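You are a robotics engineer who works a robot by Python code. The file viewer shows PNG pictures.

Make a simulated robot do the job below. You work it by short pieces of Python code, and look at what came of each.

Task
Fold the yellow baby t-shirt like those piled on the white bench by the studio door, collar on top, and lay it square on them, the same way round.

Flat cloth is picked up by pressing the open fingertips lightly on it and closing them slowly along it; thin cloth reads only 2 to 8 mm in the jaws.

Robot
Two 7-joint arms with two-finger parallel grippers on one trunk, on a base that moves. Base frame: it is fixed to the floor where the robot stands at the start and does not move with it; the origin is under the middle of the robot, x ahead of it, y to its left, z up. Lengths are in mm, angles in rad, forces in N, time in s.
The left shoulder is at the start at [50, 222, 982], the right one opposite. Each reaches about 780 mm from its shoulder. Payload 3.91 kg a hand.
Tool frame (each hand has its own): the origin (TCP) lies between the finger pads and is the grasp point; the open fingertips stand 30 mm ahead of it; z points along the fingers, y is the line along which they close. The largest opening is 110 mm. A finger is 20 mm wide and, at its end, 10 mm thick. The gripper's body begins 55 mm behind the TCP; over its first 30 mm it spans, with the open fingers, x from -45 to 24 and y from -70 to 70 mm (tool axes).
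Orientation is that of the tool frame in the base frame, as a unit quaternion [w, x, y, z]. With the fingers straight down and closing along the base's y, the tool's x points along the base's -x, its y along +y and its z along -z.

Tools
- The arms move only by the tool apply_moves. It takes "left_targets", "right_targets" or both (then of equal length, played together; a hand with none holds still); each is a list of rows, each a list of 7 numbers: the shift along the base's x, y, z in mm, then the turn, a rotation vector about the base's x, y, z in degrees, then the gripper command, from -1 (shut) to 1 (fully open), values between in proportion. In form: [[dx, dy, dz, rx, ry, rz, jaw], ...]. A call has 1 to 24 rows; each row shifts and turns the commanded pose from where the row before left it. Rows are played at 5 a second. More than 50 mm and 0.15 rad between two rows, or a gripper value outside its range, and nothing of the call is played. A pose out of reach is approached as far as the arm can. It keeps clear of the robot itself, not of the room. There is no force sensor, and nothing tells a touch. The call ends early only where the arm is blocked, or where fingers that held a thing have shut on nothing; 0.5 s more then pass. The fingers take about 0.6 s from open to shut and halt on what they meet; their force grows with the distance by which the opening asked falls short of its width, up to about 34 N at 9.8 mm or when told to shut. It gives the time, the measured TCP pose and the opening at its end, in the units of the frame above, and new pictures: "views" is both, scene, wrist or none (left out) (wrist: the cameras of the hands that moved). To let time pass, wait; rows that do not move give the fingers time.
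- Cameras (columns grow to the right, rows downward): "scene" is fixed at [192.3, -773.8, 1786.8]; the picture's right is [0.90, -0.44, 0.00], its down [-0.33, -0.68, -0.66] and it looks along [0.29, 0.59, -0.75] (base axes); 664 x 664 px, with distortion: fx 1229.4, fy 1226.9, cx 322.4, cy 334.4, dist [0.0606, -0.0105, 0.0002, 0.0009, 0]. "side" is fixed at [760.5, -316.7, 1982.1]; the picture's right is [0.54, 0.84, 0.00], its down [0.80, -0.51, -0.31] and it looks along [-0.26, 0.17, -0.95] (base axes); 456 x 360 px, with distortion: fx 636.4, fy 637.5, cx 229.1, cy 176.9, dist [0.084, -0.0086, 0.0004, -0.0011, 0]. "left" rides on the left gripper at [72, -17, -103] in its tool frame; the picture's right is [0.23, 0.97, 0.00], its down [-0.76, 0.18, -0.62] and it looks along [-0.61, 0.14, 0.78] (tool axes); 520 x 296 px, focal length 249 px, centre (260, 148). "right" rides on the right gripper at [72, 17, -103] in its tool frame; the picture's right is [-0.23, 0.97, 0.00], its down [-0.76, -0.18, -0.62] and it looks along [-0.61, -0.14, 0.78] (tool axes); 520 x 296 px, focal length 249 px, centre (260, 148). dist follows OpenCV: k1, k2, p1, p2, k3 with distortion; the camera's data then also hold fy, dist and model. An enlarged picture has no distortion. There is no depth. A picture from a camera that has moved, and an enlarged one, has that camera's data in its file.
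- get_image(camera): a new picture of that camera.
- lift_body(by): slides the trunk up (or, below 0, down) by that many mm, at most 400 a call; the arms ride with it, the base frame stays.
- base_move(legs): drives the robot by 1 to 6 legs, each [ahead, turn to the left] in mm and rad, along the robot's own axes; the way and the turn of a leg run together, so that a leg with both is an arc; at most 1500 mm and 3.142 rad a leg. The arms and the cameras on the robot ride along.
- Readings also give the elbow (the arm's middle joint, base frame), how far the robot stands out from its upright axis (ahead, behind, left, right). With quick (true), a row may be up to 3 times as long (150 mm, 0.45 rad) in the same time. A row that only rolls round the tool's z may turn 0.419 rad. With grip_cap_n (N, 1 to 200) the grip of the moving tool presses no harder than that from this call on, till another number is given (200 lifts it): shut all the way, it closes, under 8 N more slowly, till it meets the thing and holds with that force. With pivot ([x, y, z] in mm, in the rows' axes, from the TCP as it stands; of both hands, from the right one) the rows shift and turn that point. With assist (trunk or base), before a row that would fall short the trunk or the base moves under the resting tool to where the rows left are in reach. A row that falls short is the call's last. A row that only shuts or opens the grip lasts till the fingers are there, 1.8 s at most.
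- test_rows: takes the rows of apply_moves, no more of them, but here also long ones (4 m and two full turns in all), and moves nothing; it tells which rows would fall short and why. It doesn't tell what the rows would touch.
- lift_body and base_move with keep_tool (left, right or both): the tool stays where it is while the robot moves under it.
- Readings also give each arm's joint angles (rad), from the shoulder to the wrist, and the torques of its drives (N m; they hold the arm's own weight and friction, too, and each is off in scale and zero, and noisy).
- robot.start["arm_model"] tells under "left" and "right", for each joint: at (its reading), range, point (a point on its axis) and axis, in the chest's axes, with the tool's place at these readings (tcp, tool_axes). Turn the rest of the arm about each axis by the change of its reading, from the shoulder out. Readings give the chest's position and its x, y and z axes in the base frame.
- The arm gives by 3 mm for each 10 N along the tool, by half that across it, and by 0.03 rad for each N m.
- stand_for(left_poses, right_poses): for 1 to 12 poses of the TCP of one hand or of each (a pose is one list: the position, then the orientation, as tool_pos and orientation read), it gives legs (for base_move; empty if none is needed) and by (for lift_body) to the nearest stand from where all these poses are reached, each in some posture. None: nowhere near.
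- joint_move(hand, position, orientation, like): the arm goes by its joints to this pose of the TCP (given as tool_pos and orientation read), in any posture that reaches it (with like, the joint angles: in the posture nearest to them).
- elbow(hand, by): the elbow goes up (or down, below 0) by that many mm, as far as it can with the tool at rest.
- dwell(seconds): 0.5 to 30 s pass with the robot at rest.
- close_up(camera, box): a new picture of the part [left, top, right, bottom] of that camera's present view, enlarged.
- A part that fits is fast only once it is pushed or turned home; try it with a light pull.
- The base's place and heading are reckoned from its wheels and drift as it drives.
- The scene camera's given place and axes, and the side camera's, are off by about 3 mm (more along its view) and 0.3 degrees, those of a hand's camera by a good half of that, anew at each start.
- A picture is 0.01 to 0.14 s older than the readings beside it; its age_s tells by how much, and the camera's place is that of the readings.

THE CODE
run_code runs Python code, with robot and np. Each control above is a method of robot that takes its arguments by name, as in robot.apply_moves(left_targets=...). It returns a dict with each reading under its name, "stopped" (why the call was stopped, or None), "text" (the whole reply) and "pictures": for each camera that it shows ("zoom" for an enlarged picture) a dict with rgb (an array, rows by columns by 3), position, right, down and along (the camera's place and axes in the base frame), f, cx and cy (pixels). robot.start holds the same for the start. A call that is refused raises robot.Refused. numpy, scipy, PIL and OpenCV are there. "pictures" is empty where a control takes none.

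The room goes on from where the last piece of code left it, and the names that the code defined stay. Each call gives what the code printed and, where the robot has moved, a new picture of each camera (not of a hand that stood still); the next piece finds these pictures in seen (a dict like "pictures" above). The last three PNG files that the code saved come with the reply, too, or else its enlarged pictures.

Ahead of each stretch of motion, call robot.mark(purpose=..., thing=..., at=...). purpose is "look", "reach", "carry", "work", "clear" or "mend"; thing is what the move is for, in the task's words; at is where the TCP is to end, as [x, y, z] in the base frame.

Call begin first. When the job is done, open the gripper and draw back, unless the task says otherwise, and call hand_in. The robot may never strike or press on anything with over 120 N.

Request:
begin()

```text
The code runs in /workdir/runs/start0.
time: 0.0
left_tool_pos: [341.3, -2.6, 1097.8]
left_orientation: [0.0, 0.0, 1.0, 0.0]
left_grip_width: 110.0
left_joint angles: [2.609, 0.147, -1.897, 1.372, -0.553, 1.698, -2.03]
left_joint torques: [5.54, 3.44, 1.75, -4.39, 0.08, 0.0, -0.07]
left_elbow: [206.0, 247.0, 1235.0]
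right_tool_pos: [278.5, -291.8, 1071.3]
right_orientation: [0.001, 0.0, 1.0, 0.001]
right_grip_width: 110.0
right_joint angles: [0.162, 2.34, 0.428, 1.925, -0.628, 1.745, -2.585]
right_joint torques: [4.1, 4.75, 3.87, -4.49, 0.04, -0.06, -0.01]
right_elbow: [34.0, -430.0, 1195.0]
trunk travel left (down, up): [-224.0, 259.0]
robot x, y, heading: [-1.7, 3.2, 0.001]
stands out: [390.0, 290.0, 310.0, 500.0]
chest position: [-0.0, -0.0, 981.8]
chest axes: [[1.0, 0.0, 0.0], [0.0, 1.0, 0.0], [0.0, 0.0, 1.0]]
at 0 s; pictures: scene, right, left, side
```

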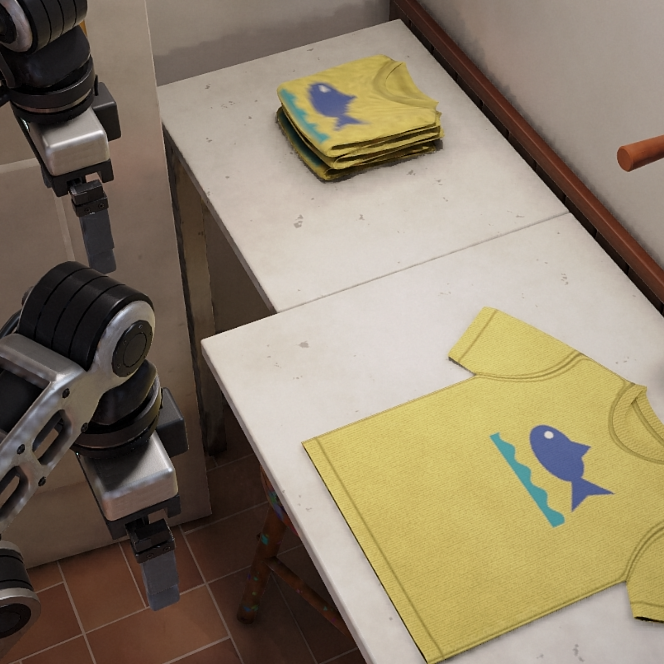

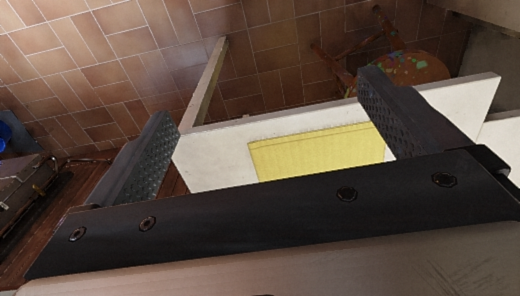

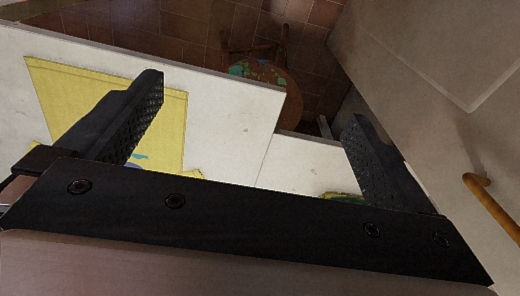

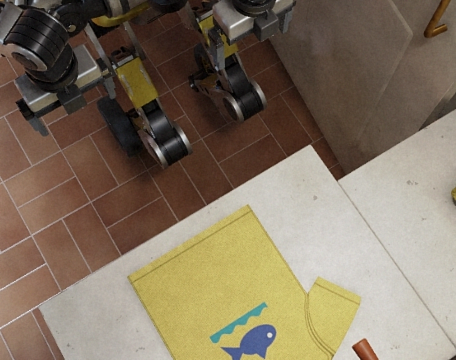

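```python
import json
from PIL import Image
print({k:(v if k not in('pictures',) else None) for k,v in robot.start.items() if k!='text'})
S=robot.start['pictures']
for k,v in S.items():
    print(k,{a:b for a,b in v.items() if a!='rgb'})
    Image.fromarray(v['rgb']).save(f'{k}0.png') if False else None
r=robot.close_up(camera='scene',box=[260,30,460,200])
print(r['text'])
z1=r['pictures']['zoom']
print({a:b for a,b in z1.items() if a!='rgb'}, z1['rgb'].shape)
r=robot.close_up(camera='scene',box=[290,290,664,664])
z2=r['pictures']['zoom']
print({a:b for a,b in z2.items() if a!='rgb'}, z2['rgb'].shape)
```

```text
{'stopped': None, 'time': 0.0, 'left_tool_pos': [341.3, -2.6, 1097.8], 'left_orientation': [0.0, 0.0, 1.0, 0.0], 'left_grip_width': 110.0, 'left_joint angles': [2.609, 0.147, -1.897, 1.372, -0.553, 1.698, -2.03], 'left_joint torques': [5.54, 3.44, 1.75, -4.39, 0.08, 0.0, -0.07], 'left_elbow': [206.0, 247.0, 1235.0], 'right_tool_pos': [278.5, -291.8, 1071.3], 'right_orientation': [0.001, 0.0, 1.0, 0.001], 'right_grip_width': 110.0, 'right_joint angles': [0.162, 2.34, 0.428, 1.925, -0.628, 1.745, -2.585], 'right_joint torques': [4.1, 4.75, 3.87, -4.49, 0.04, -0.06, -0.01], 'right_elbow': [34.0, -430.0, 1195.0], 'trunk travel left (down, up)': [-224.0, 259.0], 'robot x, y, heading': [-1.7, 3.2, 0.001], 'stands out': [390.0, 290.0, 310.0, 500.0], 'chest position': [-0.0, -0.0, 981.8], 'chest axes': [[1.0, 0.0, 0.0], [0.0, 1.0, 0.0], [0.0, 0.0, 1.0]], 'pictures': None, 'arm_model': {'left': {'at': [2.60892, 0.14696, -1.89647, 1.37148, -0.55344, 1.69751, -2.02912], 'range': [[-1.15192, 2.96706], [-0.40143, 2.56563], [-2.56563, 2.56563], [0.03491, 2.51327], [-2.86234, 2.86234], [-2.00713, 2.00713], [-3.00197, 3.00197]], 'point': [[50.0, 157.8, 0.0], [50.0, 222.2, 0.0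], [94.8, 235.3, 76.1], [206.4, 247.1, 252.7], [255.3, 171.7, 281.3], [341.3, -2.6, 306.1], [341.3, -2.6, 251.1]], 'axis': [[0.0, -1.0, 0.0], [-0.8615, 0.0, 0.5078], [-0.5024, -0.1464, -0.8522], [0.7924, 0.3166, -0.5215], [-0.4388, 0.8896, -0.1266], [0.8969, 0.4423, -0.0002], [0.0, 0.0004, 1.0]], 'slides': [False, False, False, False, False, False, False], 'tcp': [341.3, -2.6, 116.1], 'tool_axes': [[-1.0, 0.0002, 0.0], [0.0002, 1.0, -0.0004], [0.0, -0.0004, -1.0]]}, 'right': {'at': [0.16162, 2.33961, 0.42813, 1.92492, -0.62779, 1.74568, -2.58466], 'range': [[-1.15192, 2.96706], [-0.40143, 2.56563], [-2.56563, 2.56563], [0.03491, 2.51327], [-2.86234, 2.86234], [-2.00713, 2.00713], [-3.00197, 3.00197]], 'point': [[50.0, -157.8, 0.0], [50.0, -222.2, 0.0], [40.0, -286.4, 61.3], [33.7, -430.3, 213.1], [114.5, -393.9, 245.2], [278.2, -292.1, 279.5], [278.3, -292.0, 224.5]], 'axis': [[0.0, -1.0, 0.0], [-0.987, 0.0, -0.1609], [-0.1119, -0.7187, 0.6863], [-0.515, 0.6326, 0.5785], [0.8359, 0.52, 0.1756], [-0.5283, 0.8491, 0.0004], [0.0012, 0.0012, -1.0]], 'slides': [False, False, False, False, False, False, False], 'tcp': [278.5, -291.8, 89.5], 'tool_axes': [[-1.0, 0.0004, -0.0012], [0.0004, 1.0, 0.0012], [0.0012, 0.0012, -1.0]]}}}
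scene {'position': array([ 192.3, -773.8, 1786.8]), 'right': array([ 0.8968, -0.4423,  0.    ]), 'down': array([-0.3331, -0.6754, -0.6579]), 'along': array([ 0.291 ,  0.59  , -0.7531]), 'f': 1229.4, 'cx': 322.4, 'cy': 334.4, 'fy': 1226.9, 'dist': array([ 0.0606, -0.0105,  0.0002,  0.0009,  0.    ]), 'model': 'radial', 'age_s': 0.039}
right {'position': array([ 206.6, -274.3, 1175.1]), 'right': array([0.2277, 0.9737, 0.0018]), 'down': array([ 0.7605, -0.1791,  0.6241]), 'along': array([ 0.6081, -0.1408, -0.7813]), 'f': 249.2, 'cx': 260.0, 'cy': 148.0, 'age_s': 0.019}
left {'position': array([ 268.5,  -19.1, 1201.9]), 'right': array([-2.271e-01,  9.739e-01, -1.000e-04]), 'down': array([0.7616, 0.1777, 0.6233]), 'along': array([ 0.607 ,  0.1415, -0.782 ]), 'f': 249.2, 'cx': 260.0, 'cy': 148.0, 'age_s': 0.038}
side {'position': array([ 760.5, -316.7, 1982.1]), 'right': array([0.5406, 0.8413, 0.    ]), 'down': array([ 0.7999, -0.514 , -0.3099]), 'along': array([-0.2607,  0.1675, -0.9508]), 'f': 636.4, 'cx': 229.1, 'cy': 176.9, 'fy': 637.5, 'dist': array([ 0.084 , -0.0086,  0.0004, -0.0011,  0.    ]), 'model': 'radial', 'age_s': 0.042}
3.32 times; it has an f, cx and cy of its own
{'position': array([ 192.3, -773.8, 1786.8]), 'right': array([ 0.8968, -0.4423,  0.    ]), 'down': array([-0.3331, -0.6754, -0.6579]), 'along': array([ 0.291 ,  0.59  , -0.7531]), 'f': 4087.6, 'cx': 207.2, 'cy': 1060.8, 'age_s': 0.039} (664, 664, 3)
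{'position': array([ 192.3, -773.8, 1786.8]), 'right': array([ 0.8968, -0.4423,  0.    ]), 'down': array([-0.3331, -0.6754, -0.6579]), 'along': array([ 0.291 ,  0.59  , -0.7531]), 'f': 2186.7, 'cx': 58.5, 'cy': 79.0, 'age_s': 0.039} (664, 664, 3)
at 0 s; pictures: 002_zoom.png, 003_zoom.png
```

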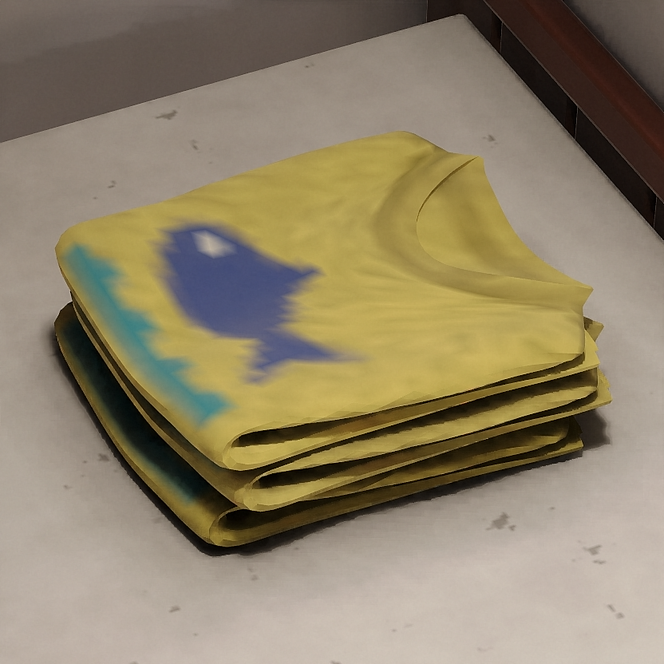

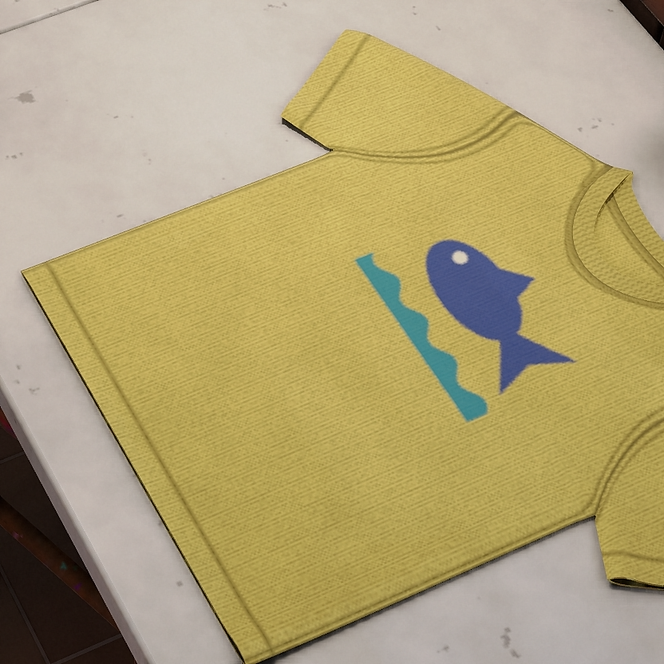

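```python
import cv2
def ray(c,u,v):
    fy=c.get('fy',c['f'])
    if 'dist' in c and c['dist'] is not None:
        K=np.array([[c['f'],0,c['cx']],[0,fy,c['cy']],[0,0,1.]])
        p=cv2.undistortPoints(np.array([[[u,v]]],float),K,np.array(c['dist'],float))[0,0]
    else:
        p=[(u-c['cx'])/c['f'],(v-c['cy'])/fy]
    d=np.array(c['along'])+p[0]*np.array(c['right'])+p[1]*np.array(c['down'])
    return np.array(c['position'],float),d/np.linalg.norm(d)
def onz(c,u,v,z):
    o,d=ray(c,u,v); return o+d*(z-o[2])/d[2]
def tri(*obs):
    A=np.zeros((3,3));b=np.zeros(3);R=[]
    for c,u,v in obs:
        o,d=ray(c,u,v);M=np.eye(3)-np.outer(d,d);A+=M;b+=M@o;R.append((o,M))
    p=np.linalg.solve(A,b)
    return p.round(1),[round(float(np.linalg.norm(M@(p-o))),1) for o,M in R]
def proj(c,P):
    P=np.atleast_2d(np.array(P,float))-np.array(c['position'])
    x=P@np.array(c['right']);y=P@np.array(c['down']);z=P@np.array(c['along'])
    x=x/z;y=y/z
    if 'dist' in c and c['dist'] is not None:
        k1,k2,p1,p2,k3=c['dist'];r2=x*x+y*y;k=1+k1*r2+k2*r2**2+k3*r2**3
        x,y=x*k+2*p1*x*y+p2*(r2+2*x*x), y*k+p1*(r2+2*y*y)+2*p2*x*y
    return np.stack([c['f']*x+c['cx'],c.get('fy',c['f'])*y+c['cy']],-1)
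def ortho(c,z,x0,x1,y0,y1,s=2.0,grid=50):
    # up = +x, left=+y
    H=int((x1-x0)*s);W=int((y1-y0)*s)
    X=x1-(np.arange(H)+.5)/s;Y=y1-(np.arange(W)+.5)/s
    XX,YY=np.meshgrid(X,Y,indexing='ij')
    uv=proj(c,np.stack([XX.ravel(),YY.ravel(),np.full(XX.size,z)],-1)).reshape(H,W,2).astype(np.float32)
    im=cv2.remap(np.ascontiguousarray(c['rgb']),uv[...,0],uv[...,1],cv2.INTER_CUBIC)
    if grid:
        ov=im.copy()
        for x in np.arange(np.ceil(x0/grid)*grid,x1,grid):
            r=int((x1-x)*s);cv2.line(ov,(0,r),(W,r),(255,0,0),1);cv2.putText(im,str(int(x)),(2,r-2),0,.4,(255,0,0),1);cv2.putText(ov,str(int(x)),(2,r-2),0,.4,(255,0,0),1)
        for y in np.arange(np.ceil(y0/grid)*grid,y1,grid):
            q=int((y1-y)*s);cv2.line(ov,(q,0),(q,H),(255,0,0),1);cv2.putText(im,str(int(y)),(q+2,12),0,.4,(255,0,0),1);cv2.putText(ov,str(int(y)),(q+2,12),0,.4,(255,0,0),1)
        im=cv2.addWeighted(im,.7,ov,.3,0)
    return im
def save(n,im): Image.fromarray(im).save(n)
sc,sd=S['scene'],S['side']
print('table corner',tri((sc,201.5,340),(sd,310.5,145)))
print('hem L',tri((sc,302,442),(sd,248,205)))
print('hem R',tri((sc,429,663),(sd,128,278)))
print('sleeve L top',tri((sc,487,306),(sd,361,297)))
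print('sleeve L bot',tri((sc,449,355),(sd,318,277)))
print('armpit',tri((sc,476,375),(sd,307,294)))
print('eye',tri((sc,549,435),(sd,270,335)))
print('rod',tri((sc,626,158),(sd,360,346)))
r=robot.close_up(camera='side',box=[100,140,456,360]);z3=r['pictures']['zoom']
r=robot.close_up(camera='scene',box=[290,90,450,200]);z4=r['pictures']['zoom']
r=robot.close_up(camera='scene',box=[464,0,664,400]);z5=r['pictures']['zoom']
```

```text
table corner (array([461.7,  71.3, 773.8]), [0.6, 0.6])
hem L (array([ 499.3, -104.8,  778.9]), [0.0, 0.0])
hem R (array([ 495.7, -371.9,  781.4]), [1.0, 1.0])
sleeve L top (array([762.3, -26.7, 780.3]), [1.9, 1.9])
sleeve L bot (array([688.6, -72. , 781.8]), [0.7, 0.7])
armpit (array([ 702.7, -106.2,  777.6]), [0.1, 0.1])
eye (array([ 727.3, -206.5,  778.7]), [0.8, 0.8])
rod (array([ 813.6, -132.7, 1054.9]), [1.0, 1.0])
at 0 s; pictures: 004_zoom.png, 005_zoom.png, 006_zoom.png
```

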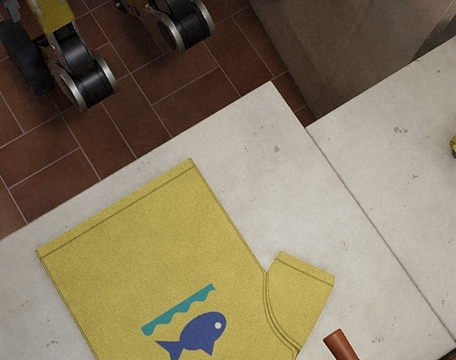

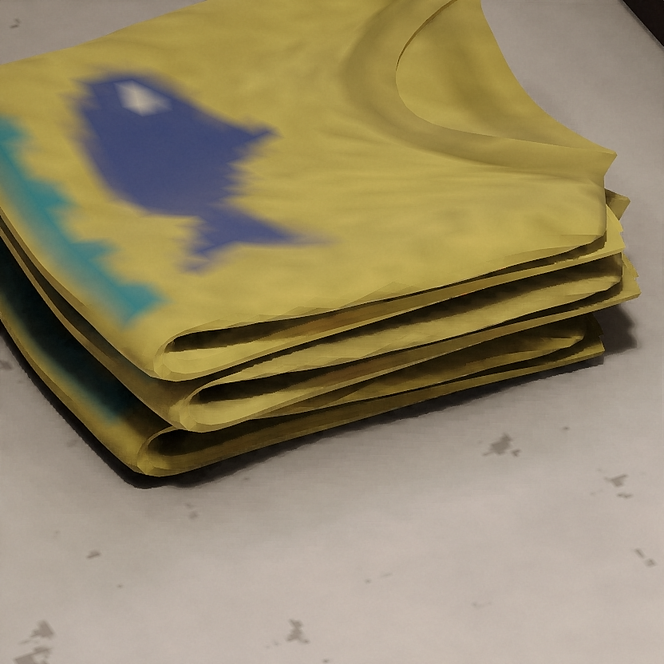

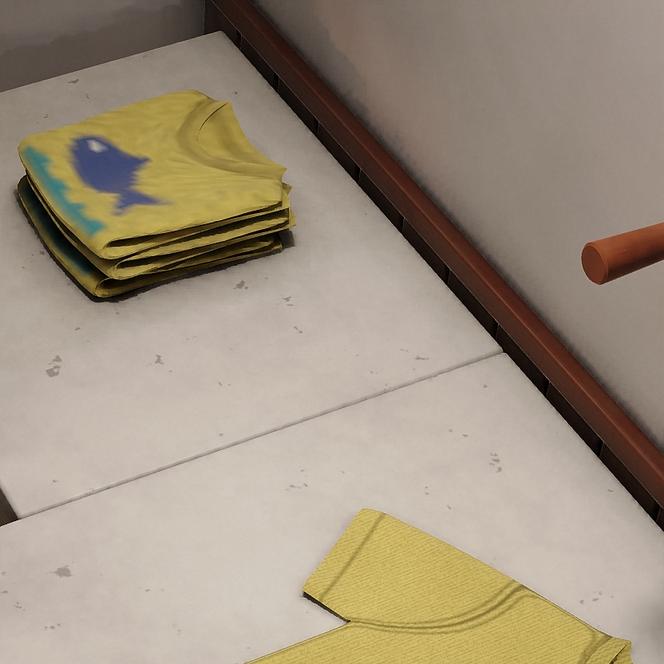

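```python
save('o1.png',ortho(sc,778,400,1000,-480,600,1.0))
save('o2.png',ortho(sd,778,400,1000,-600,500,1.0))
save('o3.png',ortho(z1,830,600,920,180,500,2.5))
```

```text
at 0 s; pictures: o1.png, o2.png, o3.png
```

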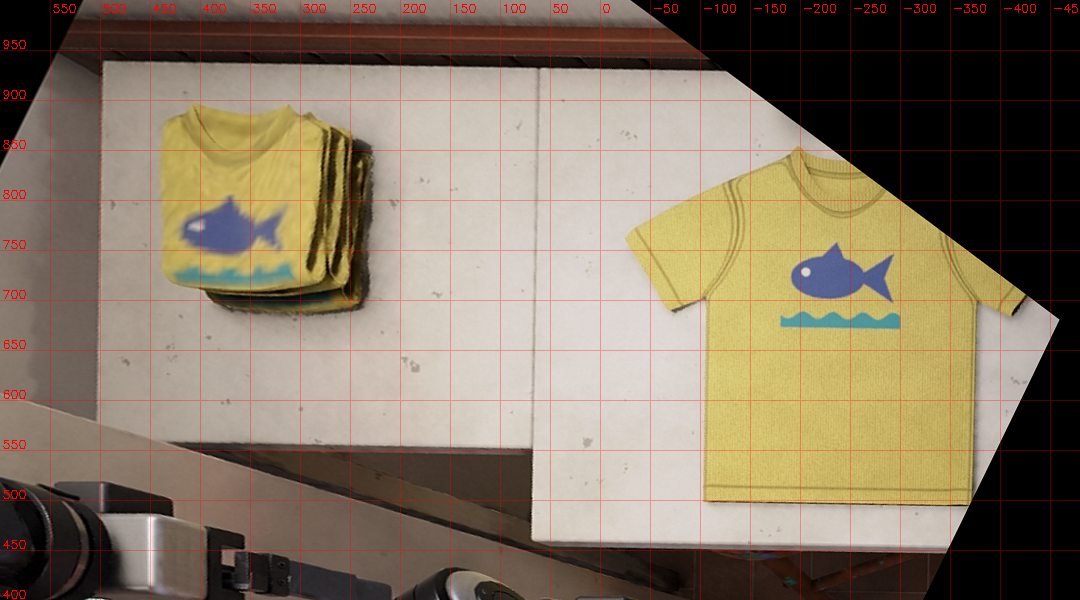

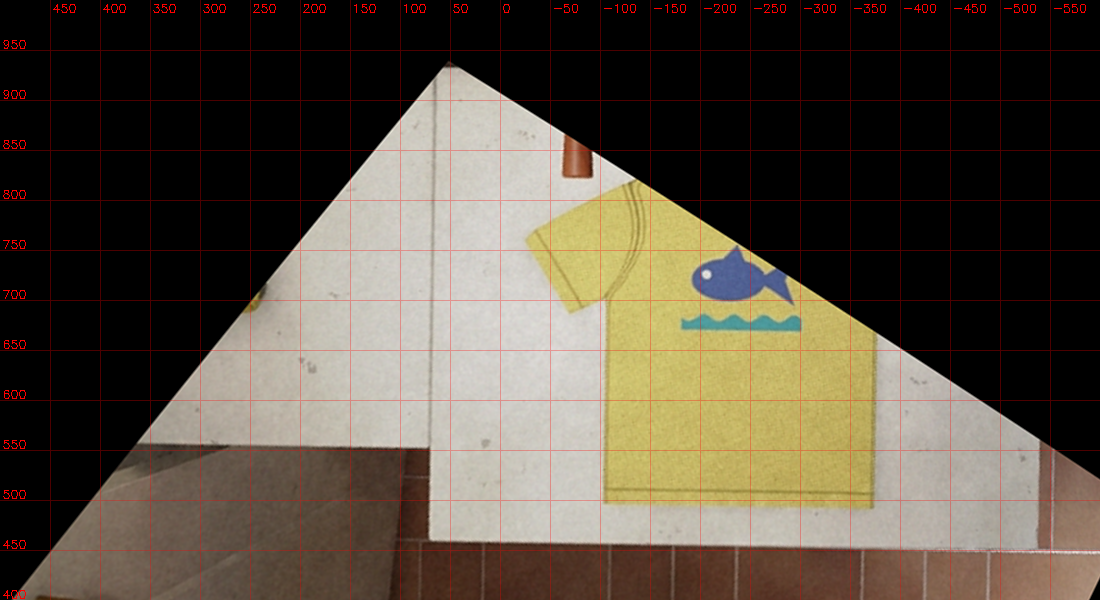

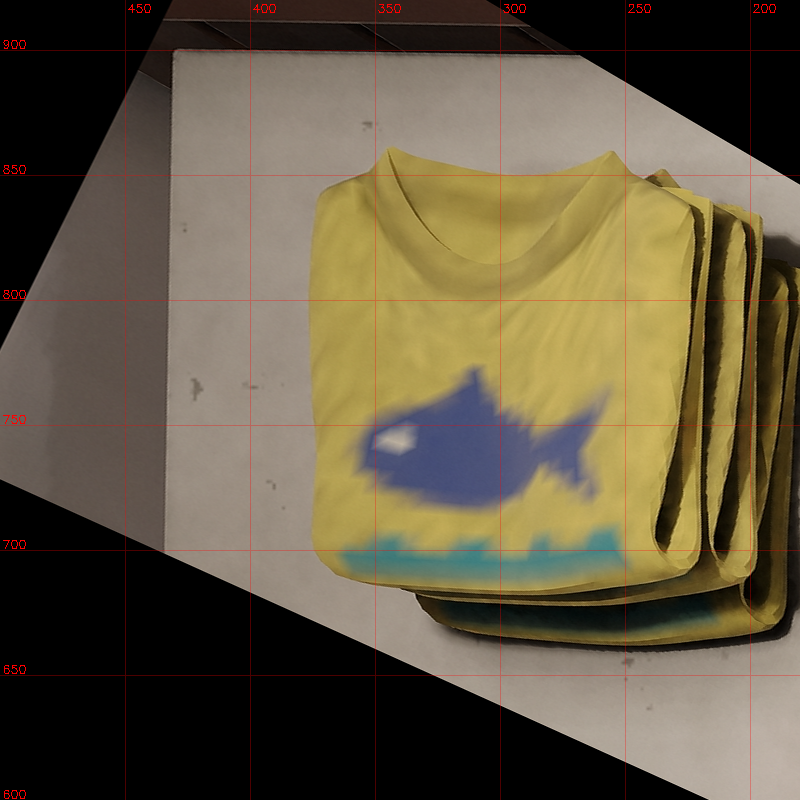

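```python
r=robot.close_up(camera='scene',box=[554,550,664,660]);a=r['pictures']['zoom']
r=robot.close_up(camera='scene',box=[285,410,395,520]);b=r['pictures']['zoom']
r=robot.close_up(camera='scene',box=[554,340,664,450]);c=r['pictures']['zoom']
save('a.png',np.hstack([a['rgb'],b['rgb'],c['rgb']]))
r=robot.close_up(camera='side',box=[0,0,300,230]);d=r['pictures']['zoom']
save('b.png',cv2.resize(d['rgb'],None,fx=2,fy=2,interpolation=cv2.INTER_CUBIC))
g=lambda im,gm=0.6:(255*(im/255.)**gm).astype(np.uint8)
save('c.png',np.vstack([cv2.resize(g(S[k]['rgb']),None,fx=2,fy=2,interpolation=cv2.INTER_CUBIC) for k in('left','right')]))
for z in (0,100,200): print(z,onz(sd,180,162,z),onz(sd,255,117,z),onz(sd,130,150,z))
print('door handle',tri((sd,430,32),(S['left'],470,178)))
```

```text
0 [ 86.06097544 -75.86155942   0.        ] [ 85.64212945 220.89373074   0.        ] [ -39.17805655 -193.09006643    0.        ]
100 [120.08746374 -88.01222995 100.        ] [119.68974917 193.77129843 100.        ] [   1.16693394 -199.32637809  100.        ]
200 [ 154.11395204 -100.16290048  200.        ] [153.7373689  166.64886612 200.        ] [  41.51192443 -205.56268976  200.        ]
door handle (array([443.9, 319. , 957.7]), [1.2, 1.2])
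at 0 s; pictures: a.png, b.png, c.png
```

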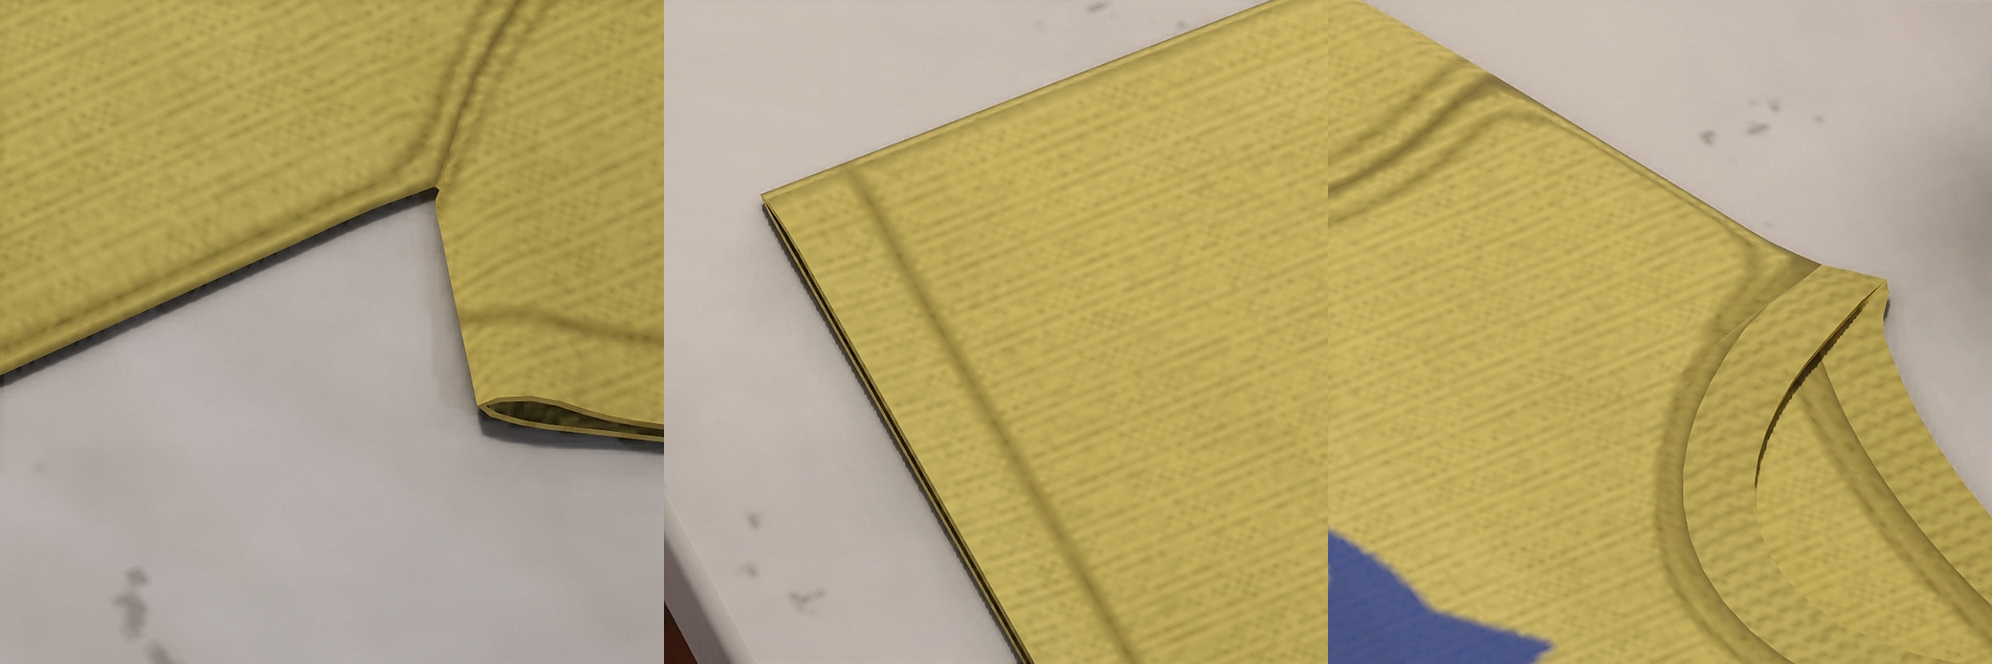

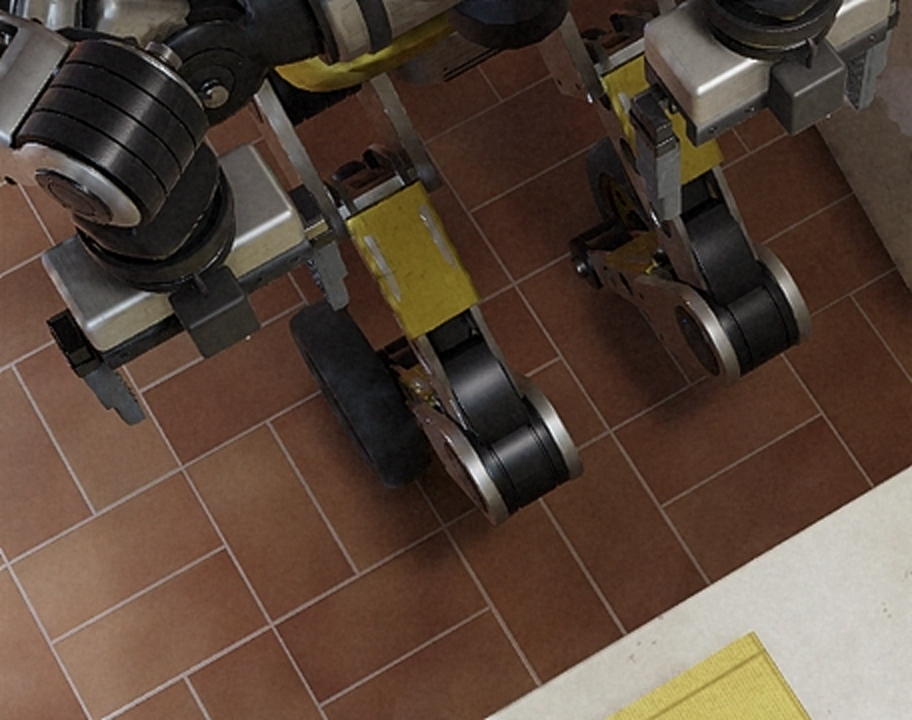

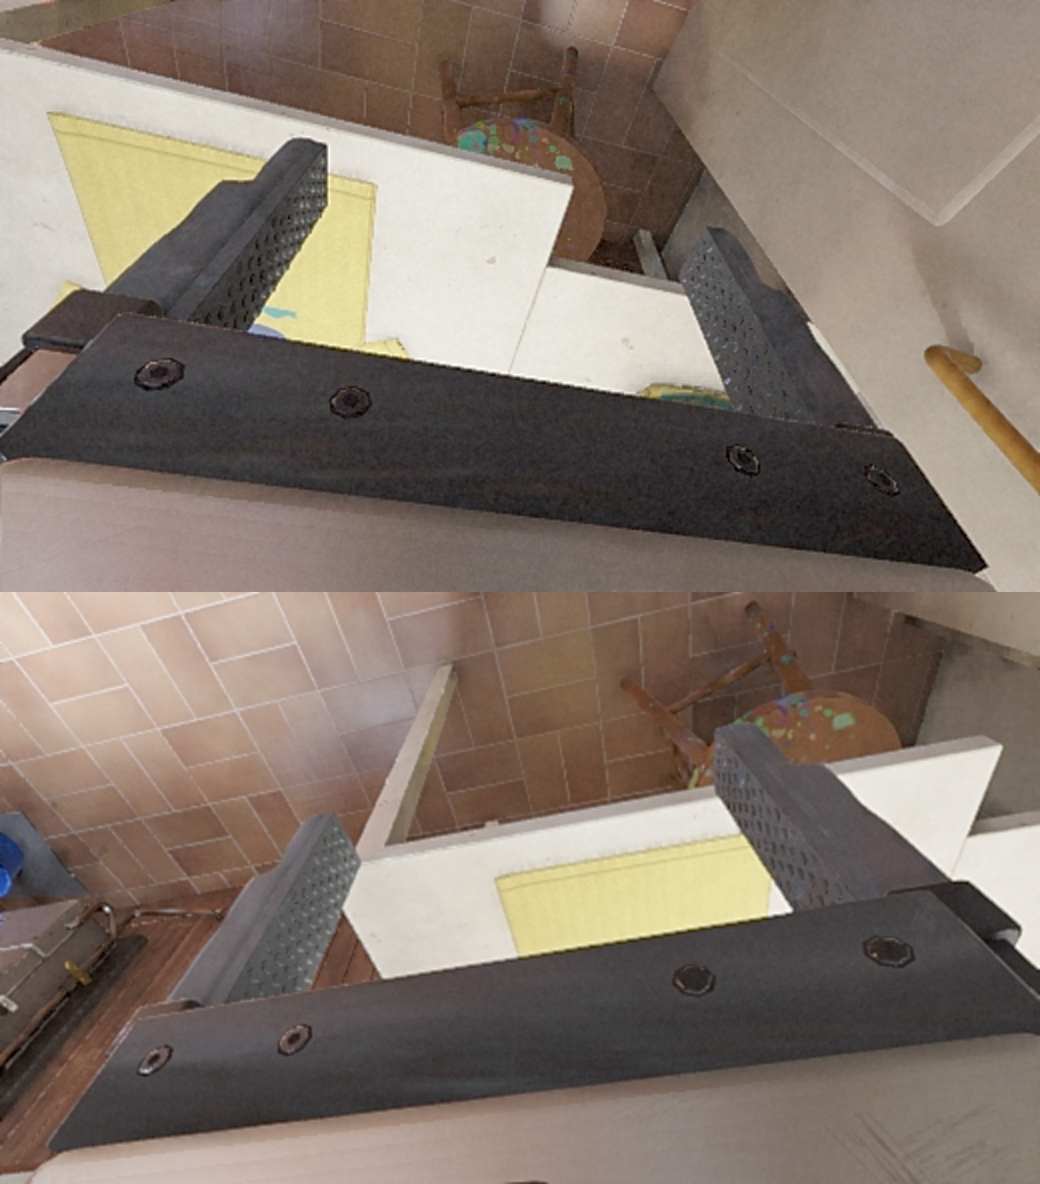

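```python
L0,R0=S['left'],S['right']
print('door bottom corner',onz(sc,212,517,0),onz(L0,326,45,0),tri((sc,212,517),(L0,326,45)))
print('door bottom other',onz(sc,0,568,0),onz(L0,348,0,0),onz(sd,272,45,0),onz(sd,340,165,0))
print('stool legs',onz(L0,286,25,0),onz(L0,224,32,0),onz(R0,376,7,0),onz(R0,313,45,0),onz(sc,244,620,0))
print('stool seat',tri((L0,236,72),(R0,360,70)), [onz(L0,u,v,480).round() for u,v in((250,59),(290,75),(302,110),(230,66))])
print('table leg',onz(R0,224,38,0))
print('bench leg',onz(sc,213,455,0),onz(L0,320,116,0))
print('right things',onz(R0,42,150,0),onz(R0,10,112,0),onz(R0,73,172,0))
print('knee', [onz(sd,165,140,z).round() for z in(300,400,500,600)],[onz(sd,243,97,z).round() for z in(300,400,500,600)])
print('knee front', [onz(sd,176,163,z).round() for z in(300,400,500,600)])
print('wheel', [onz(sd,119,128,z).round() for z in(100,130,200)])
print('chest front', [onz(sd,118,27,z).round() for z in(700,800,900,1000)])
import inspect
print([m for m in dir(robot) if not m.startswith('_')])
print(robot.start['text'])
```

```text
door bottom corner [530.5990962  337.78589068   0.        ] [ 5.36783300e+02  3.57761701e+02 -2.27373675e-13] (array([545.8, 375.5, -58.9]), [4.0, 4.0])
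door bottom other [180.16857383 402.00006232   0.        ] [346.20175529 377.15852487   0.        ] [-109.48254985  420.85556518    0.        ] [379.63487841 361.59735066   0.        ]
stool legs [497.25868859 152.30900974   0.        ] [ 588.32336339 -110.9239767     0.        ] [500.78642543 154.63795677   0.        ] [ 593.66790106 -115.58745042    0.        ] [501.42160603 136.57147763   0.        ]
stool seat (array([597.2, -22.8, 371. ]), [9.6, 9.6]) [array([516.,   9., 480.]), array([535., 136., 480.]), array([641., 210., 480.]), array([549., -44., 480.])]
table leg [ 472.86119345 -499.31131654    0.        ]
bench leg [ 5.82449593e+02  4.56440666e+02 -2.27373675e-13] [902.2028464  473.29150689   0.        ]
right things [  833.54652804 -1775.9524574      0.        ] [  569.66104871 -1743.40616715     0.        ] [ 1036.80508241 -1719.64769913     0.        ]
knee [array([ 109., -114.,  300.]), array([ 148., -126.,  400.]), array([ 186., -138.,  500.]), array([ 225., -150.,  600.])] [array([117., 145., 300.]), array([155., 117., 400.]), array([193.,  90., 500.]), array([232.,  62., 600.])]
knee front [array([ 185., -123.,  300.]), array([ 219., -135.,  400.]), array([ 253., -146.,  500.]), array([ 287., -158.,  600.])]
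wheel [array([ -82., -191.,  100.]), array([ -69., -193.,  130.]), array([ -37., -198.,  200.])]
chest front [array([ -29., -110.,  700.]), array([  32., -126.,  800.]), array([  94., -142.,  900.]), array([ 156., -158., 1000.])]
['Refused', 'start']
time: 0.0
left_tool_pos: [341.3, -2.6, 1097.8]
left_orientation: [0.0, 0.0, 1.0, 0.0]
left_grip_width: 110.0
left_joint angles: [2.609, 0.147, -1.897, 1.372, -0.553, 1.698, -2.03]
left_joint torques: [5.54, 3.44, 1.75, -4.39, 0.08, 0.0, -0.07]
left_elbow: [206.0, 247.0, 1235.0]
right_tool_pos: [278.5, -291.8, 1071.3]
right_orientation: [0.001, 0.0, 1.0, 0.001]
right_grip_width: 110.0
right_joint angles: [0.162, 2.34, 0.428, 1.925, -0.628, 1.745, -2.585]
right_joint torques: [4.1, 4.75, 3.87, -4.49, 0.04, -0.06, -0.01]
right_elbow: [34.0, -430.0, 1195.0]
trunk travel left (down, up): [-224.0, 259.0]
robot x, y, heading: [-1.7, 3.2, 0.001]
stands out: [390.0, 290.0, 310.0, 500.0]
chest position: [-0.0, -0.0, 981.8]
chest axes: [[1.0, 0.0, 0.0], [0.0, 1.0, 0.0], [0.0, 0.0, 1.0]]
at 0 s; pictures: none, as the robot has not moved
```

```python
from scipy.optimize import least_squares
from scipy.spatial.transform import Rotation as Ro
def vline(obs):
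    A=[];b=[]
    for c,u,v in obs:
        o,d=ray(c,u,v);n=np.array([-d[1],d[0]]);n/=np.linalg.norm(n);A.append(n);b.append(n@o[:2])
    p=np.linalg.lstsq(np.array(A),np.array(b),rcond=None)[0];return p.round(1),(np.array(A)@p-b).round(1)
print('door edge',vline([(sc,212,515),(sc,147,0),(sc,160,100),(L0,326,45),(L0,405,160),(L0,440,212)]))
# stool
pts=[(L0,229,72),(L0,236,62),(L0,255,58),(L0,275,63),(L0,290,78),(L0,300,98),(L0,303,115),(L0,297,131),(R0,367,65),(R0,390,52),(R0,415,50),(R0,437,58),(R0,450,78)]
f=lambda p:[np.linalg.norm(onz(c,u,v,p[2])[:2]-p[:2])-p[3] for c,u,v in pts]
o=least_squares(f,[650,70,480,150]);print('stool',o.x.round(),np.round(o.fun))
print('handle', [onz(L0,u,v,958).round() for u,v in((468,178),(488,182),(519,240))],[onz(sd,u,v,958).round() for u,v in((428,33),(446,28),(445,2))])
AM=robot.start['arm_model']
def fk(h,q):
    m=AM[h];R=np.eye(3);t=np.zeros(3);P=[]
    for i in range(7):
        p=np.array(m['point'][i]);a=np.array(m['axis'][i]);a=a/np.linalg.norm(a)
        P.append(R@p+t)
        Ri=Ro.from_rotvec(a*(q[i]-m['at'][i])).as_matrix()
        t=R@(p-Ri@p)+t;R=R@Ri
    return R@np.array(m['tcp'])+t,R@np.array(m['tool_axes']).T,np.array(P)
for h in AM:
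    print(h,fk(h,np.zeros(7))[2].round(),fk(h,np.zeros(7))[0].round(),fk(h,np.zeros(7))[1].round(2))
r=robot.close_up(camera='scene',box=[0,0,330,664]);
r=robot.close_up(camera='side',box=[230,0,456,200]);
```

```text
door edge (array([535.7, 355. ]), array([ 0.5, -0.4, -0.1, -0.7, -0.2,  0.9]))
stool [701.  62. 436. 174.] [-16.   3.   7.   4. -10. -13.  -1.   7.   4.   8.   3.   1.   3.]
handle [array([444., 318., 958.]), array([445., 351., 958.]), array([557., 520., 958.])] [array([444., 313., 958.]), array([454., 346., 958.]), array([411., 378., 958.])]
left [[  50.  158.    0.]
 [  50.  222.    0.]
 [  50.  222.  -89.]
 [  70.  222. -298.]
 [  50.  222. -390.]
 [  50.  222. -586.]
 [  50.  222. -641.]] [  50.  222. -776.] [[-1.  0. -0.]
 [ 0.  1. -0.]
 [ 0. -0. -1.]]
right [[  50. -158.    0.]
 [  50. -222.    0.]
 [  50. -222.  -89.]
 [  70. -222. -298.]
 [  50. -222. -390.]
 [  50. -222. -586.]
 [  50. -222. -641.]] [  50. -222. -776.] [[-1.  0. -0.]
 [ 0.  1. -0.]
 [ 0. -0. -1.]]
at 0 s; pictures: 011_zoom.png, 012_zoom.png
```

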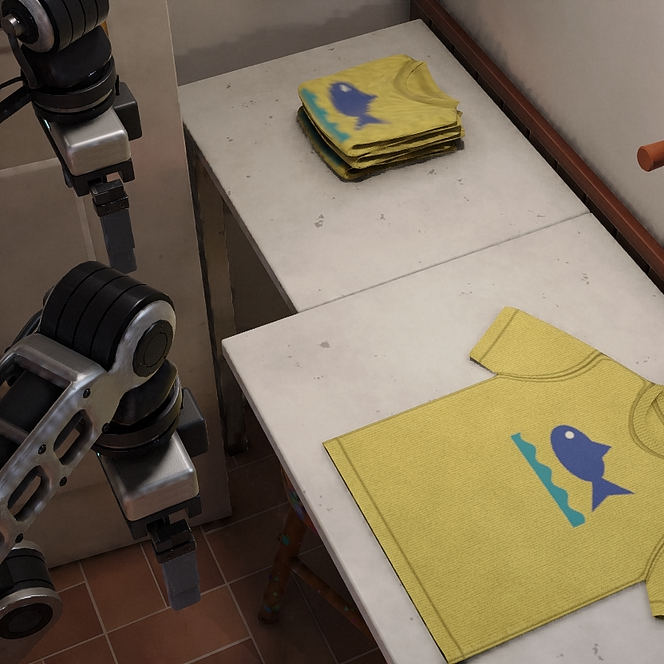

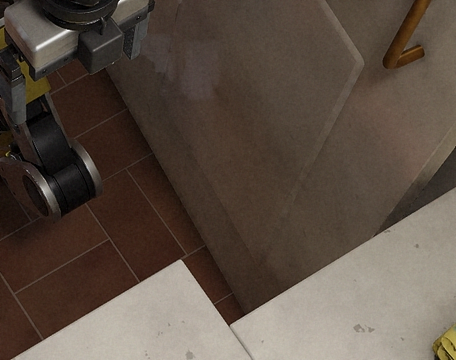

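```python
print('bar',vline([(L0,468,178),(L0,519,240),(sd,428,33),(sd,445,2)]))
print('peg root guess',[ (z,onz(sc,662,146.5,z).round()) for z in (1035,1045,1055,1065)])
R0m=np.diag([-1.,1,-1])  # fingers down, closing along y
def Rx(a): return Ro.from_euler('x',a,degrees=True).as_matrix()
def Ry(a): return Ro.from_euler('y',a,degrees=True).as_matrix()
def Rz(a): return Ro.from_euler('z',a,degrees=True).as_matrix()
def chest(base,zc):
    return np.array([base[0],base[1],zc]),Rz(base[2])
def ik(h,p,R,base,zc,q0,epref=None,w=0.02):
    c,Rc=chest(base,zc);pl=Rc.T@(p-c);Rl=Rc.T@R
    rg=np.array(AM[h]['range']);lo,hi=rg[:,0]+.03,rg[:,1]-.03
    def f(q):
        t,Rt,P=fk(h,q)
        e=[t-pl,200*Ro.from_matrix(Rt@Rl.T).as_rotvec()]
        if epref is not None: e.append(w*(P[3]-Rc.T@(np.array(epref)-c)))
        else: e.append(0.3*(q-q0))
        return np.concatenate(e)
    o=least_squares(f,np.clip(q0,lo+1e-3,hi-1e-3),bounds=(lo,hi))
    t,Rt,P=fk(h,o.x)
    return o.x,np.linalg.norm(o.fun[:6]),(Rc@P.T).T+c
def segd(a,b,p):
    a,b,p=a[:2],b[:2],np.array(p);t=np.clip((p-a)@(b-a)/((b-a)@(b-a)),0,1);return np.linalg.norm(a+t*(b-a)-p)
def tcp(tip,R): return np.array(tip,float)-30*R[:,2]
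def scan(h,p,R,base,zc,n=14):
    rng=np.random.default_rng(0);out=[]
    c,Rc=chest(base,zc);sh=c+Rc@np.array([50,222 if h=='left' else -222,0]);wr=p-190*R[:,2]
    ax=(wr-sh)/np.linalg.norm(wr-sh);dn=np.array([0,0,-1.]);dn-=ax*(ax@dn);dn/=np.linalg.norm(dn);ou=np.cross(ax,dn)*(1 if h=='left' else -1)
    for sw in(-30,0,30,60,90,120):
        e=(sh+wr)/2+200*(np.cos(np.radians(sw))*dn+np.sin(np.radians(sw))*ou)
        best=None
        for j7 in(-2,0,2):
          for j5 in (-.3,):
            s=1 if h=='left' else -1
            q,err,P=ik(h,p,R,base,zc,np.array([.8,.3,0,1.2,j5,1.2,j7]),e,0.01)
            if best is None or err<best[1]: best=(q,err,P)
        q,err,P=best
        dd=min(segd(P[1],P[3],(444,318)),segd(P[3],P[5],(444,318)));de=min(segd(P[1],P[3],(536,355)),segd(P[3],P[5],(536,355)))
        print('  ',sw,'err %.1f'%err,q.round(2),'elbow',P[3].round(),'bar %.0f edge %.0f'%(dd,de))
    print('   dist %.0f'%np.linalg.norm(wr-sh),wr.round())
base=(255,-150,25);zc=1200
for nm,h,tip,R in [('hangL','left',(840,348,990),Ry(-40)@Rx(5)@Rz(-90)@R0m),('endL','left',(700,348,835),Ry(-15)@Rx(5)@Rz(-90)@R0m),
                   ('hangR','right',(840,252,990),Ry(-40)@Rx(35)@Rz(90)@R0m),('endR','right',(700,252,835),Ry(-15)@Rx(35)@Rz(90)@R0m)]:
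    print(nm,R[:,0].round(2),R[:,2].round(2));scan(h,tcp(tip,R),R,base,zc)
r=robot.test_rows(left_targets=[[50,0,-100,0,0,0,1]]);print({k:v for k,v in r.items()})
```

```text
bar (array([444., 313.]), array([-1.9,  1.9,  0.6, -0.5]))
peg root guess [(1035, array([ 869., -116., 1035.])), (1045, array([ 860., -125., 1045.])), (1055, array([ 851., -133., 1055.])), (1065, array([ 842., -142., 1065.]))]
hangL [-0.06  1.    0.07] [ 0.64  0.09 -0.76]
   -30 err 0.0 [ 1.11  0.07 -0.07  0.78 -2.83  1.22  1.16] elbow [ 447.  208. 1087.] bar 101 edge 94
   0 err 0.0 [ 1.11  0.07 -0.07  0.78 -2.83  1.22  1.16] elbow [ 447.  208. 1087.] bar 101 edge 94
   30 err 0.0 [ 1.16  0.23 -0.47  0.78  0.64 -1.14 -1.83] elbow [ 430.  241. 1098.] bar 69 edge 75
   60 err 0.0 [ 1.29  0.37 -1.    0.78  1.06 -0.99 -1.68] elbow [ 417.  273. 1132.] bar 39 edge 58
   90 err 0.0 [ 1.49  0.43 -1.57  0.78  1.49 -0.8  -1.6 ] elbow [ 414.  285. 1179.] bar 28 edge 51
   120 err 0.0 [ 1.7   0.37 -2.13  0.78  2.02 -0.6  -1.66] elbow [ 423.  276. 1225.] bar 37 edge 56
   dist 557 [ 699.  329. 1158.]
endL [-0.02  1.    0.08] [ 0.26  0.09 -0.96]
   -30 err 0.0 [ 0.78  0.21 -0.2   1.03 -2.83  1.5   1.21] elbow [ 380.  218. 1006.] bar 67 edge 66
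   0 err 0.0 [ 0.78  0.21 -0.2   1.03 -2.83  1.5   1.21] elbow [ 380.  218. 1006.] bar 67 edge 66
   30 err 0.0 [ 0.81  0.31 -0.4   1.03  0.49 -1.46 -1.83] elbow [ 369.  242. 1016.] bar 50 edge 57
   60 err 0.0 [ 0.98  0.51 -0.93  1.03  0.91 -1.29 -1.63] elbow [ 358.  289. 1061.] bar 17 edge 41
   90 err 0.0 [ 1.26  0.6  -1.54  1.03  1.32 -1.06 -1.51] elbow [ 365.  313. 1122.] bar 1 edge 32
   120 err 0.0 [ 1.55  0.53 -2.15  1.03  1.77 -0.8  -1.5 ] elbow [ 389.  307. 1183.] bar 6 edge 35
   dist 529 [ 643.  329. 1047.]
hangR [ 0.37 -0.82 -0.44] [ 0.53  0.57 -0.63]
   -30 err 0.0 [ 1.17 -0.29 -0.79  0.65 -2.83  0.87  2.58] elbow [ 593. -130. 1103.] bar 340 edge 297
   0 err 0.0 [ 1.17 -0.28 -0.79  0.65 -2.83  0.87  2.58] elbow [ 593. -130. 1103.] bar 340 edge 297
   30 err 0.0 [ 1.17 -0.28 -0.79  0.65 -2.83  0.87  2.58] elbow [ 593. -130. 1103.] bar 340 edge 297
   60 err 0.0 [ 1.28 -0.21 -1.17  0.65 -2.54  0.81  2.74] elbow [ 612. -140. 1126.] bar 340 edge 297
   90 err 0.0 [ 1.45 -0.18 -1.63  0.65 -2.17  0.69  2.92] elbow [ 623. -142. 1163.] bar 340 edge 297
   120 err 0.0 [ 1.61 -0.23 -2.1   0.65  1.37 -0.53 -0.11] elbow [ 617. -132. 1201.] bar 340 edge 297
   dist 567 [ 724.  126. 1128.]
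endR [ 0.15 -0.82 -0.55] [ 0.21  0.57 -0.79]
   -30 err 0.0 [ 0.8  -0.36 -0.68  0.77 -2.83  0.94  2.63] elbow [ 534. -137. 1021.] bar 284 edge 258
   0 err 0.0 [ 0.8  -0.36 -0.68  0.77 -2.83  0.94  2.64] elbow [ 534. -137. 1021.] bar 284 edge 258
   30 err 0.0 [ 0.87 -0.3  -0.88  0.77 -2.67  0.91  2.74] elbow [ 552. -144. 1029.] bar 284 edge 258
   60 err 0.0 [ 1.04 -0.21 -1.33  0.77 -2.33  0.79  2.95] elbow [ 587. -150. 1060.] bar 284 edge 258
   90 err 0.0 [ 1.24 -0.21 -1.78  0.76  1.17 -0.62 -0.03] elbow [ 605. -143. 1103.] bar 284 edge 258
   120 err 0.0 [ 1.42 -0.29 -2.22  0.76  1.6  -0.43  0.05] elbow [ 602. -123. 1145.] bar 284 edge 258
   dist 558 [ 653.  126. 1009.]
{'stopped': None, 'text': 'every row is in reach', 'every row is in reach': '', 'pictures': {}}
at 0 s; pictures: scene, side
```

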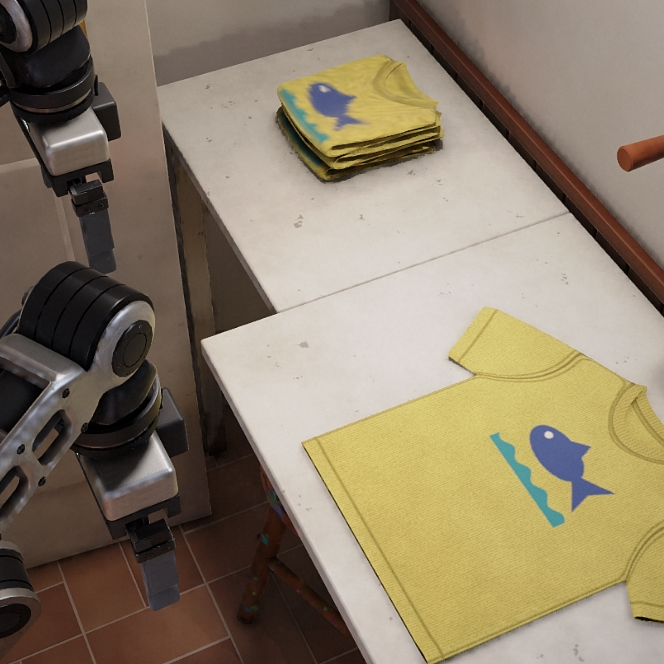

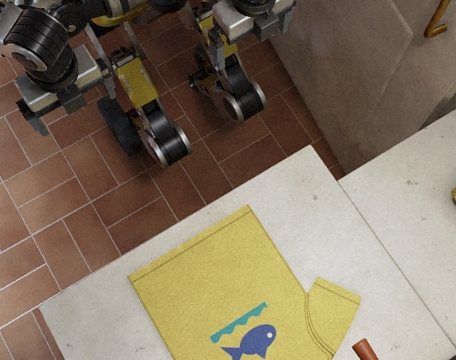

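```python
def show(r,extra=()):
    for k in ('stopped','time','left_tool_pos','left_orientation','left_grip_width','left_elbow','left_joint angles','left_joint torques','right_tool_pos','right_orientation','right_grip_width','right_elbow','right_joint angles','right_joint torques','robot x, y, heading','chest position','stands out')+tuple(extra):
        if k in r: print(k,r[k])
robot.mark(purpose='reach',thing='yellow baby t-shirt',at=[790,-167,800])
r=robot.lift_body(by=120,keep_tool='both');show(r)
r=robot.base_move(legs=[[60,-0.635],[141,0],[60,0.635]]);print(r['text'])
last=r
```

```text
stopped None
time 2.4
left_tool_pos [341.4, -2.6, 1096.7]
left_orientation [0.0, 0.0, 1.0, 0.0]
left_grip_width 110.0
left_elbow [232.0, 260.0, 1336.0]
left_joint angles [2.508, 0.187, -1.991, 1.723, -0.665, 1.346, -1.925]
left_joint torques [6.22, 2.81, 2.75, -4.5, 0.11, 0.08, -0.08]
right_tool_pos [278.4, -291.8, 1070.5]
right_orientation [0.0, 0.0, 1.0, 0.001]
right_grip_width 110.0
right_elbow [46.0, -463.0, 1279.0]
right_joint angles [0.133, 2.185, 0.251, 2.258, -0.857, 1.461, -2.456]
right_joint torques [4.86, 5.74, 4.41, -4.01, 0.13, 0.02, -0.07]
robot x, y, heading [-1.7, 3.2, 0.001]
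chest position [-0.0, 0.0, 1102.1]
stands out [390.0, 290.0, 320.0, 540.0]
time: 7.4
left_tool_pos: [566.3, -140.3, 1097.7]
left_orientation: [0.0, 0.016, 1.0, 0.0]
left_grip_width: 110.0
left_joint angles: [2.51, 0.188, -1.99, 1.723, -0.665, 1.349, -1.923]
left_joint torques: [5.42, 2.72, 2.54, -4.38, 0.08, 0.06, -0.08]
left_elbow: [464.0, 126.0, 1336.0]
right_tool_pos: [494.4, -427.5, 1071.1]
right_orientation: [0.001, 0.016, 1.0, 0.001]
right_grip_width: 110.0
right_joint angles: [0.134, 2.185, 0.251, 2.258, -0.855, 1.463, -2.456]
right_joint torques: [4.25, 5.26, 4.12, -3.77, 0.03, -0.07, -0.01]
right_elbow: [257.0, -591.0, 1279.0]
trunk travel left (down, up): [-344.0, 138.0]
robot x, y, heading: [224.6, -123.2, -0.03]
stands out: [390.0, 290.0, 320.0, 540.0]
chest position: [225.4, -127.3, 1102.0]
chest axes: [[0.9995, -0.0306, -0.0002], [0.0306, 0.9995, 0.0], [0.0002, -0.0001, 1.0]]
at 7 s; pictures: scene, right, left, side
```

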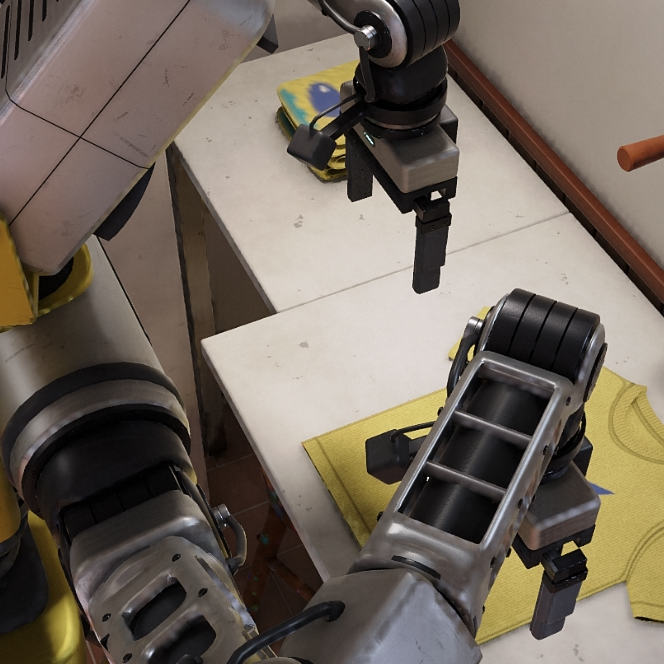

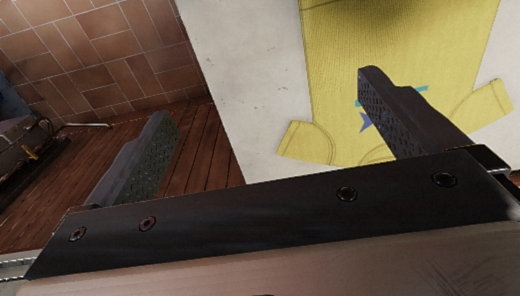

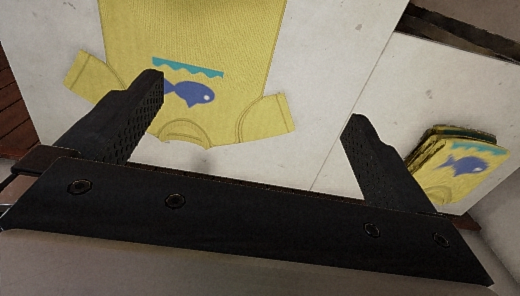

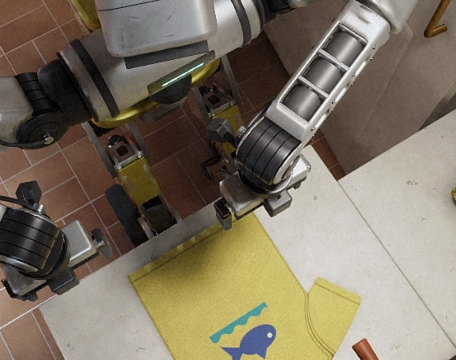

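```python
P1={k:v for k,v in seen.items()}
save('o1.png',np.vstack([ortho(P1['left'],777,440,960,-520,480,1.1),ortho(P1['right'],777,440,960,-520,480,1.1)]))
r=robot.close_up(camera='left',box=[395,110,520,225]);zl=r['pictures']['zoom']
print({a:b for a,b in zl.items() if a!='rgb'},zl['rgb'].shape)
save('o2.png',cv2.resize(zl['rgb'],None,fx=2,fy=2,interpolation=cv2.INTER_CUBIC))
r=robot.close_up(camera='left',box=[50,0,310,160]);zl2=r['pictures']['zoom']
print({a:b for a,b in zl2.items() if a!='rgb'},zl2['rgb'].shape)
save('o3.png',cv2.resize(zl2['rgb'],None,fx=2,fy=2,interpolation=cv2.INTER_CUBIC))
```

```text
{'position': array([ 492.9, -154.4, 1201.8]), 'right': array([-1.969e-01,  9.804e-01,  1.000e-04]), 'down': array([0.7665, 0.1539, 0.6235]), 'along': array([ 0.6112,  0.1229, -0.7819]), 'f': 641.5, 'cx': -149.2, 'cy': 97.8, 'age_s': 0.049} (296, 520, 3)
{'position': array([ 492.9, -154.4, 1201.8]), 'right': array([-1.969e-01,  9.804e-01,  1.000e-04]), 'down': array([0.7665, 0.1539, 0.6235]), 'along': array([ 0.6112,  0.1229, -0.7819]), 'f': 461.1, 'cx': 408.0, 'cy': 273.8, 'age_s': 0.049} (296, 520, 3)
at 7 s; pictures: o1.png, o2.png, o3.png
```

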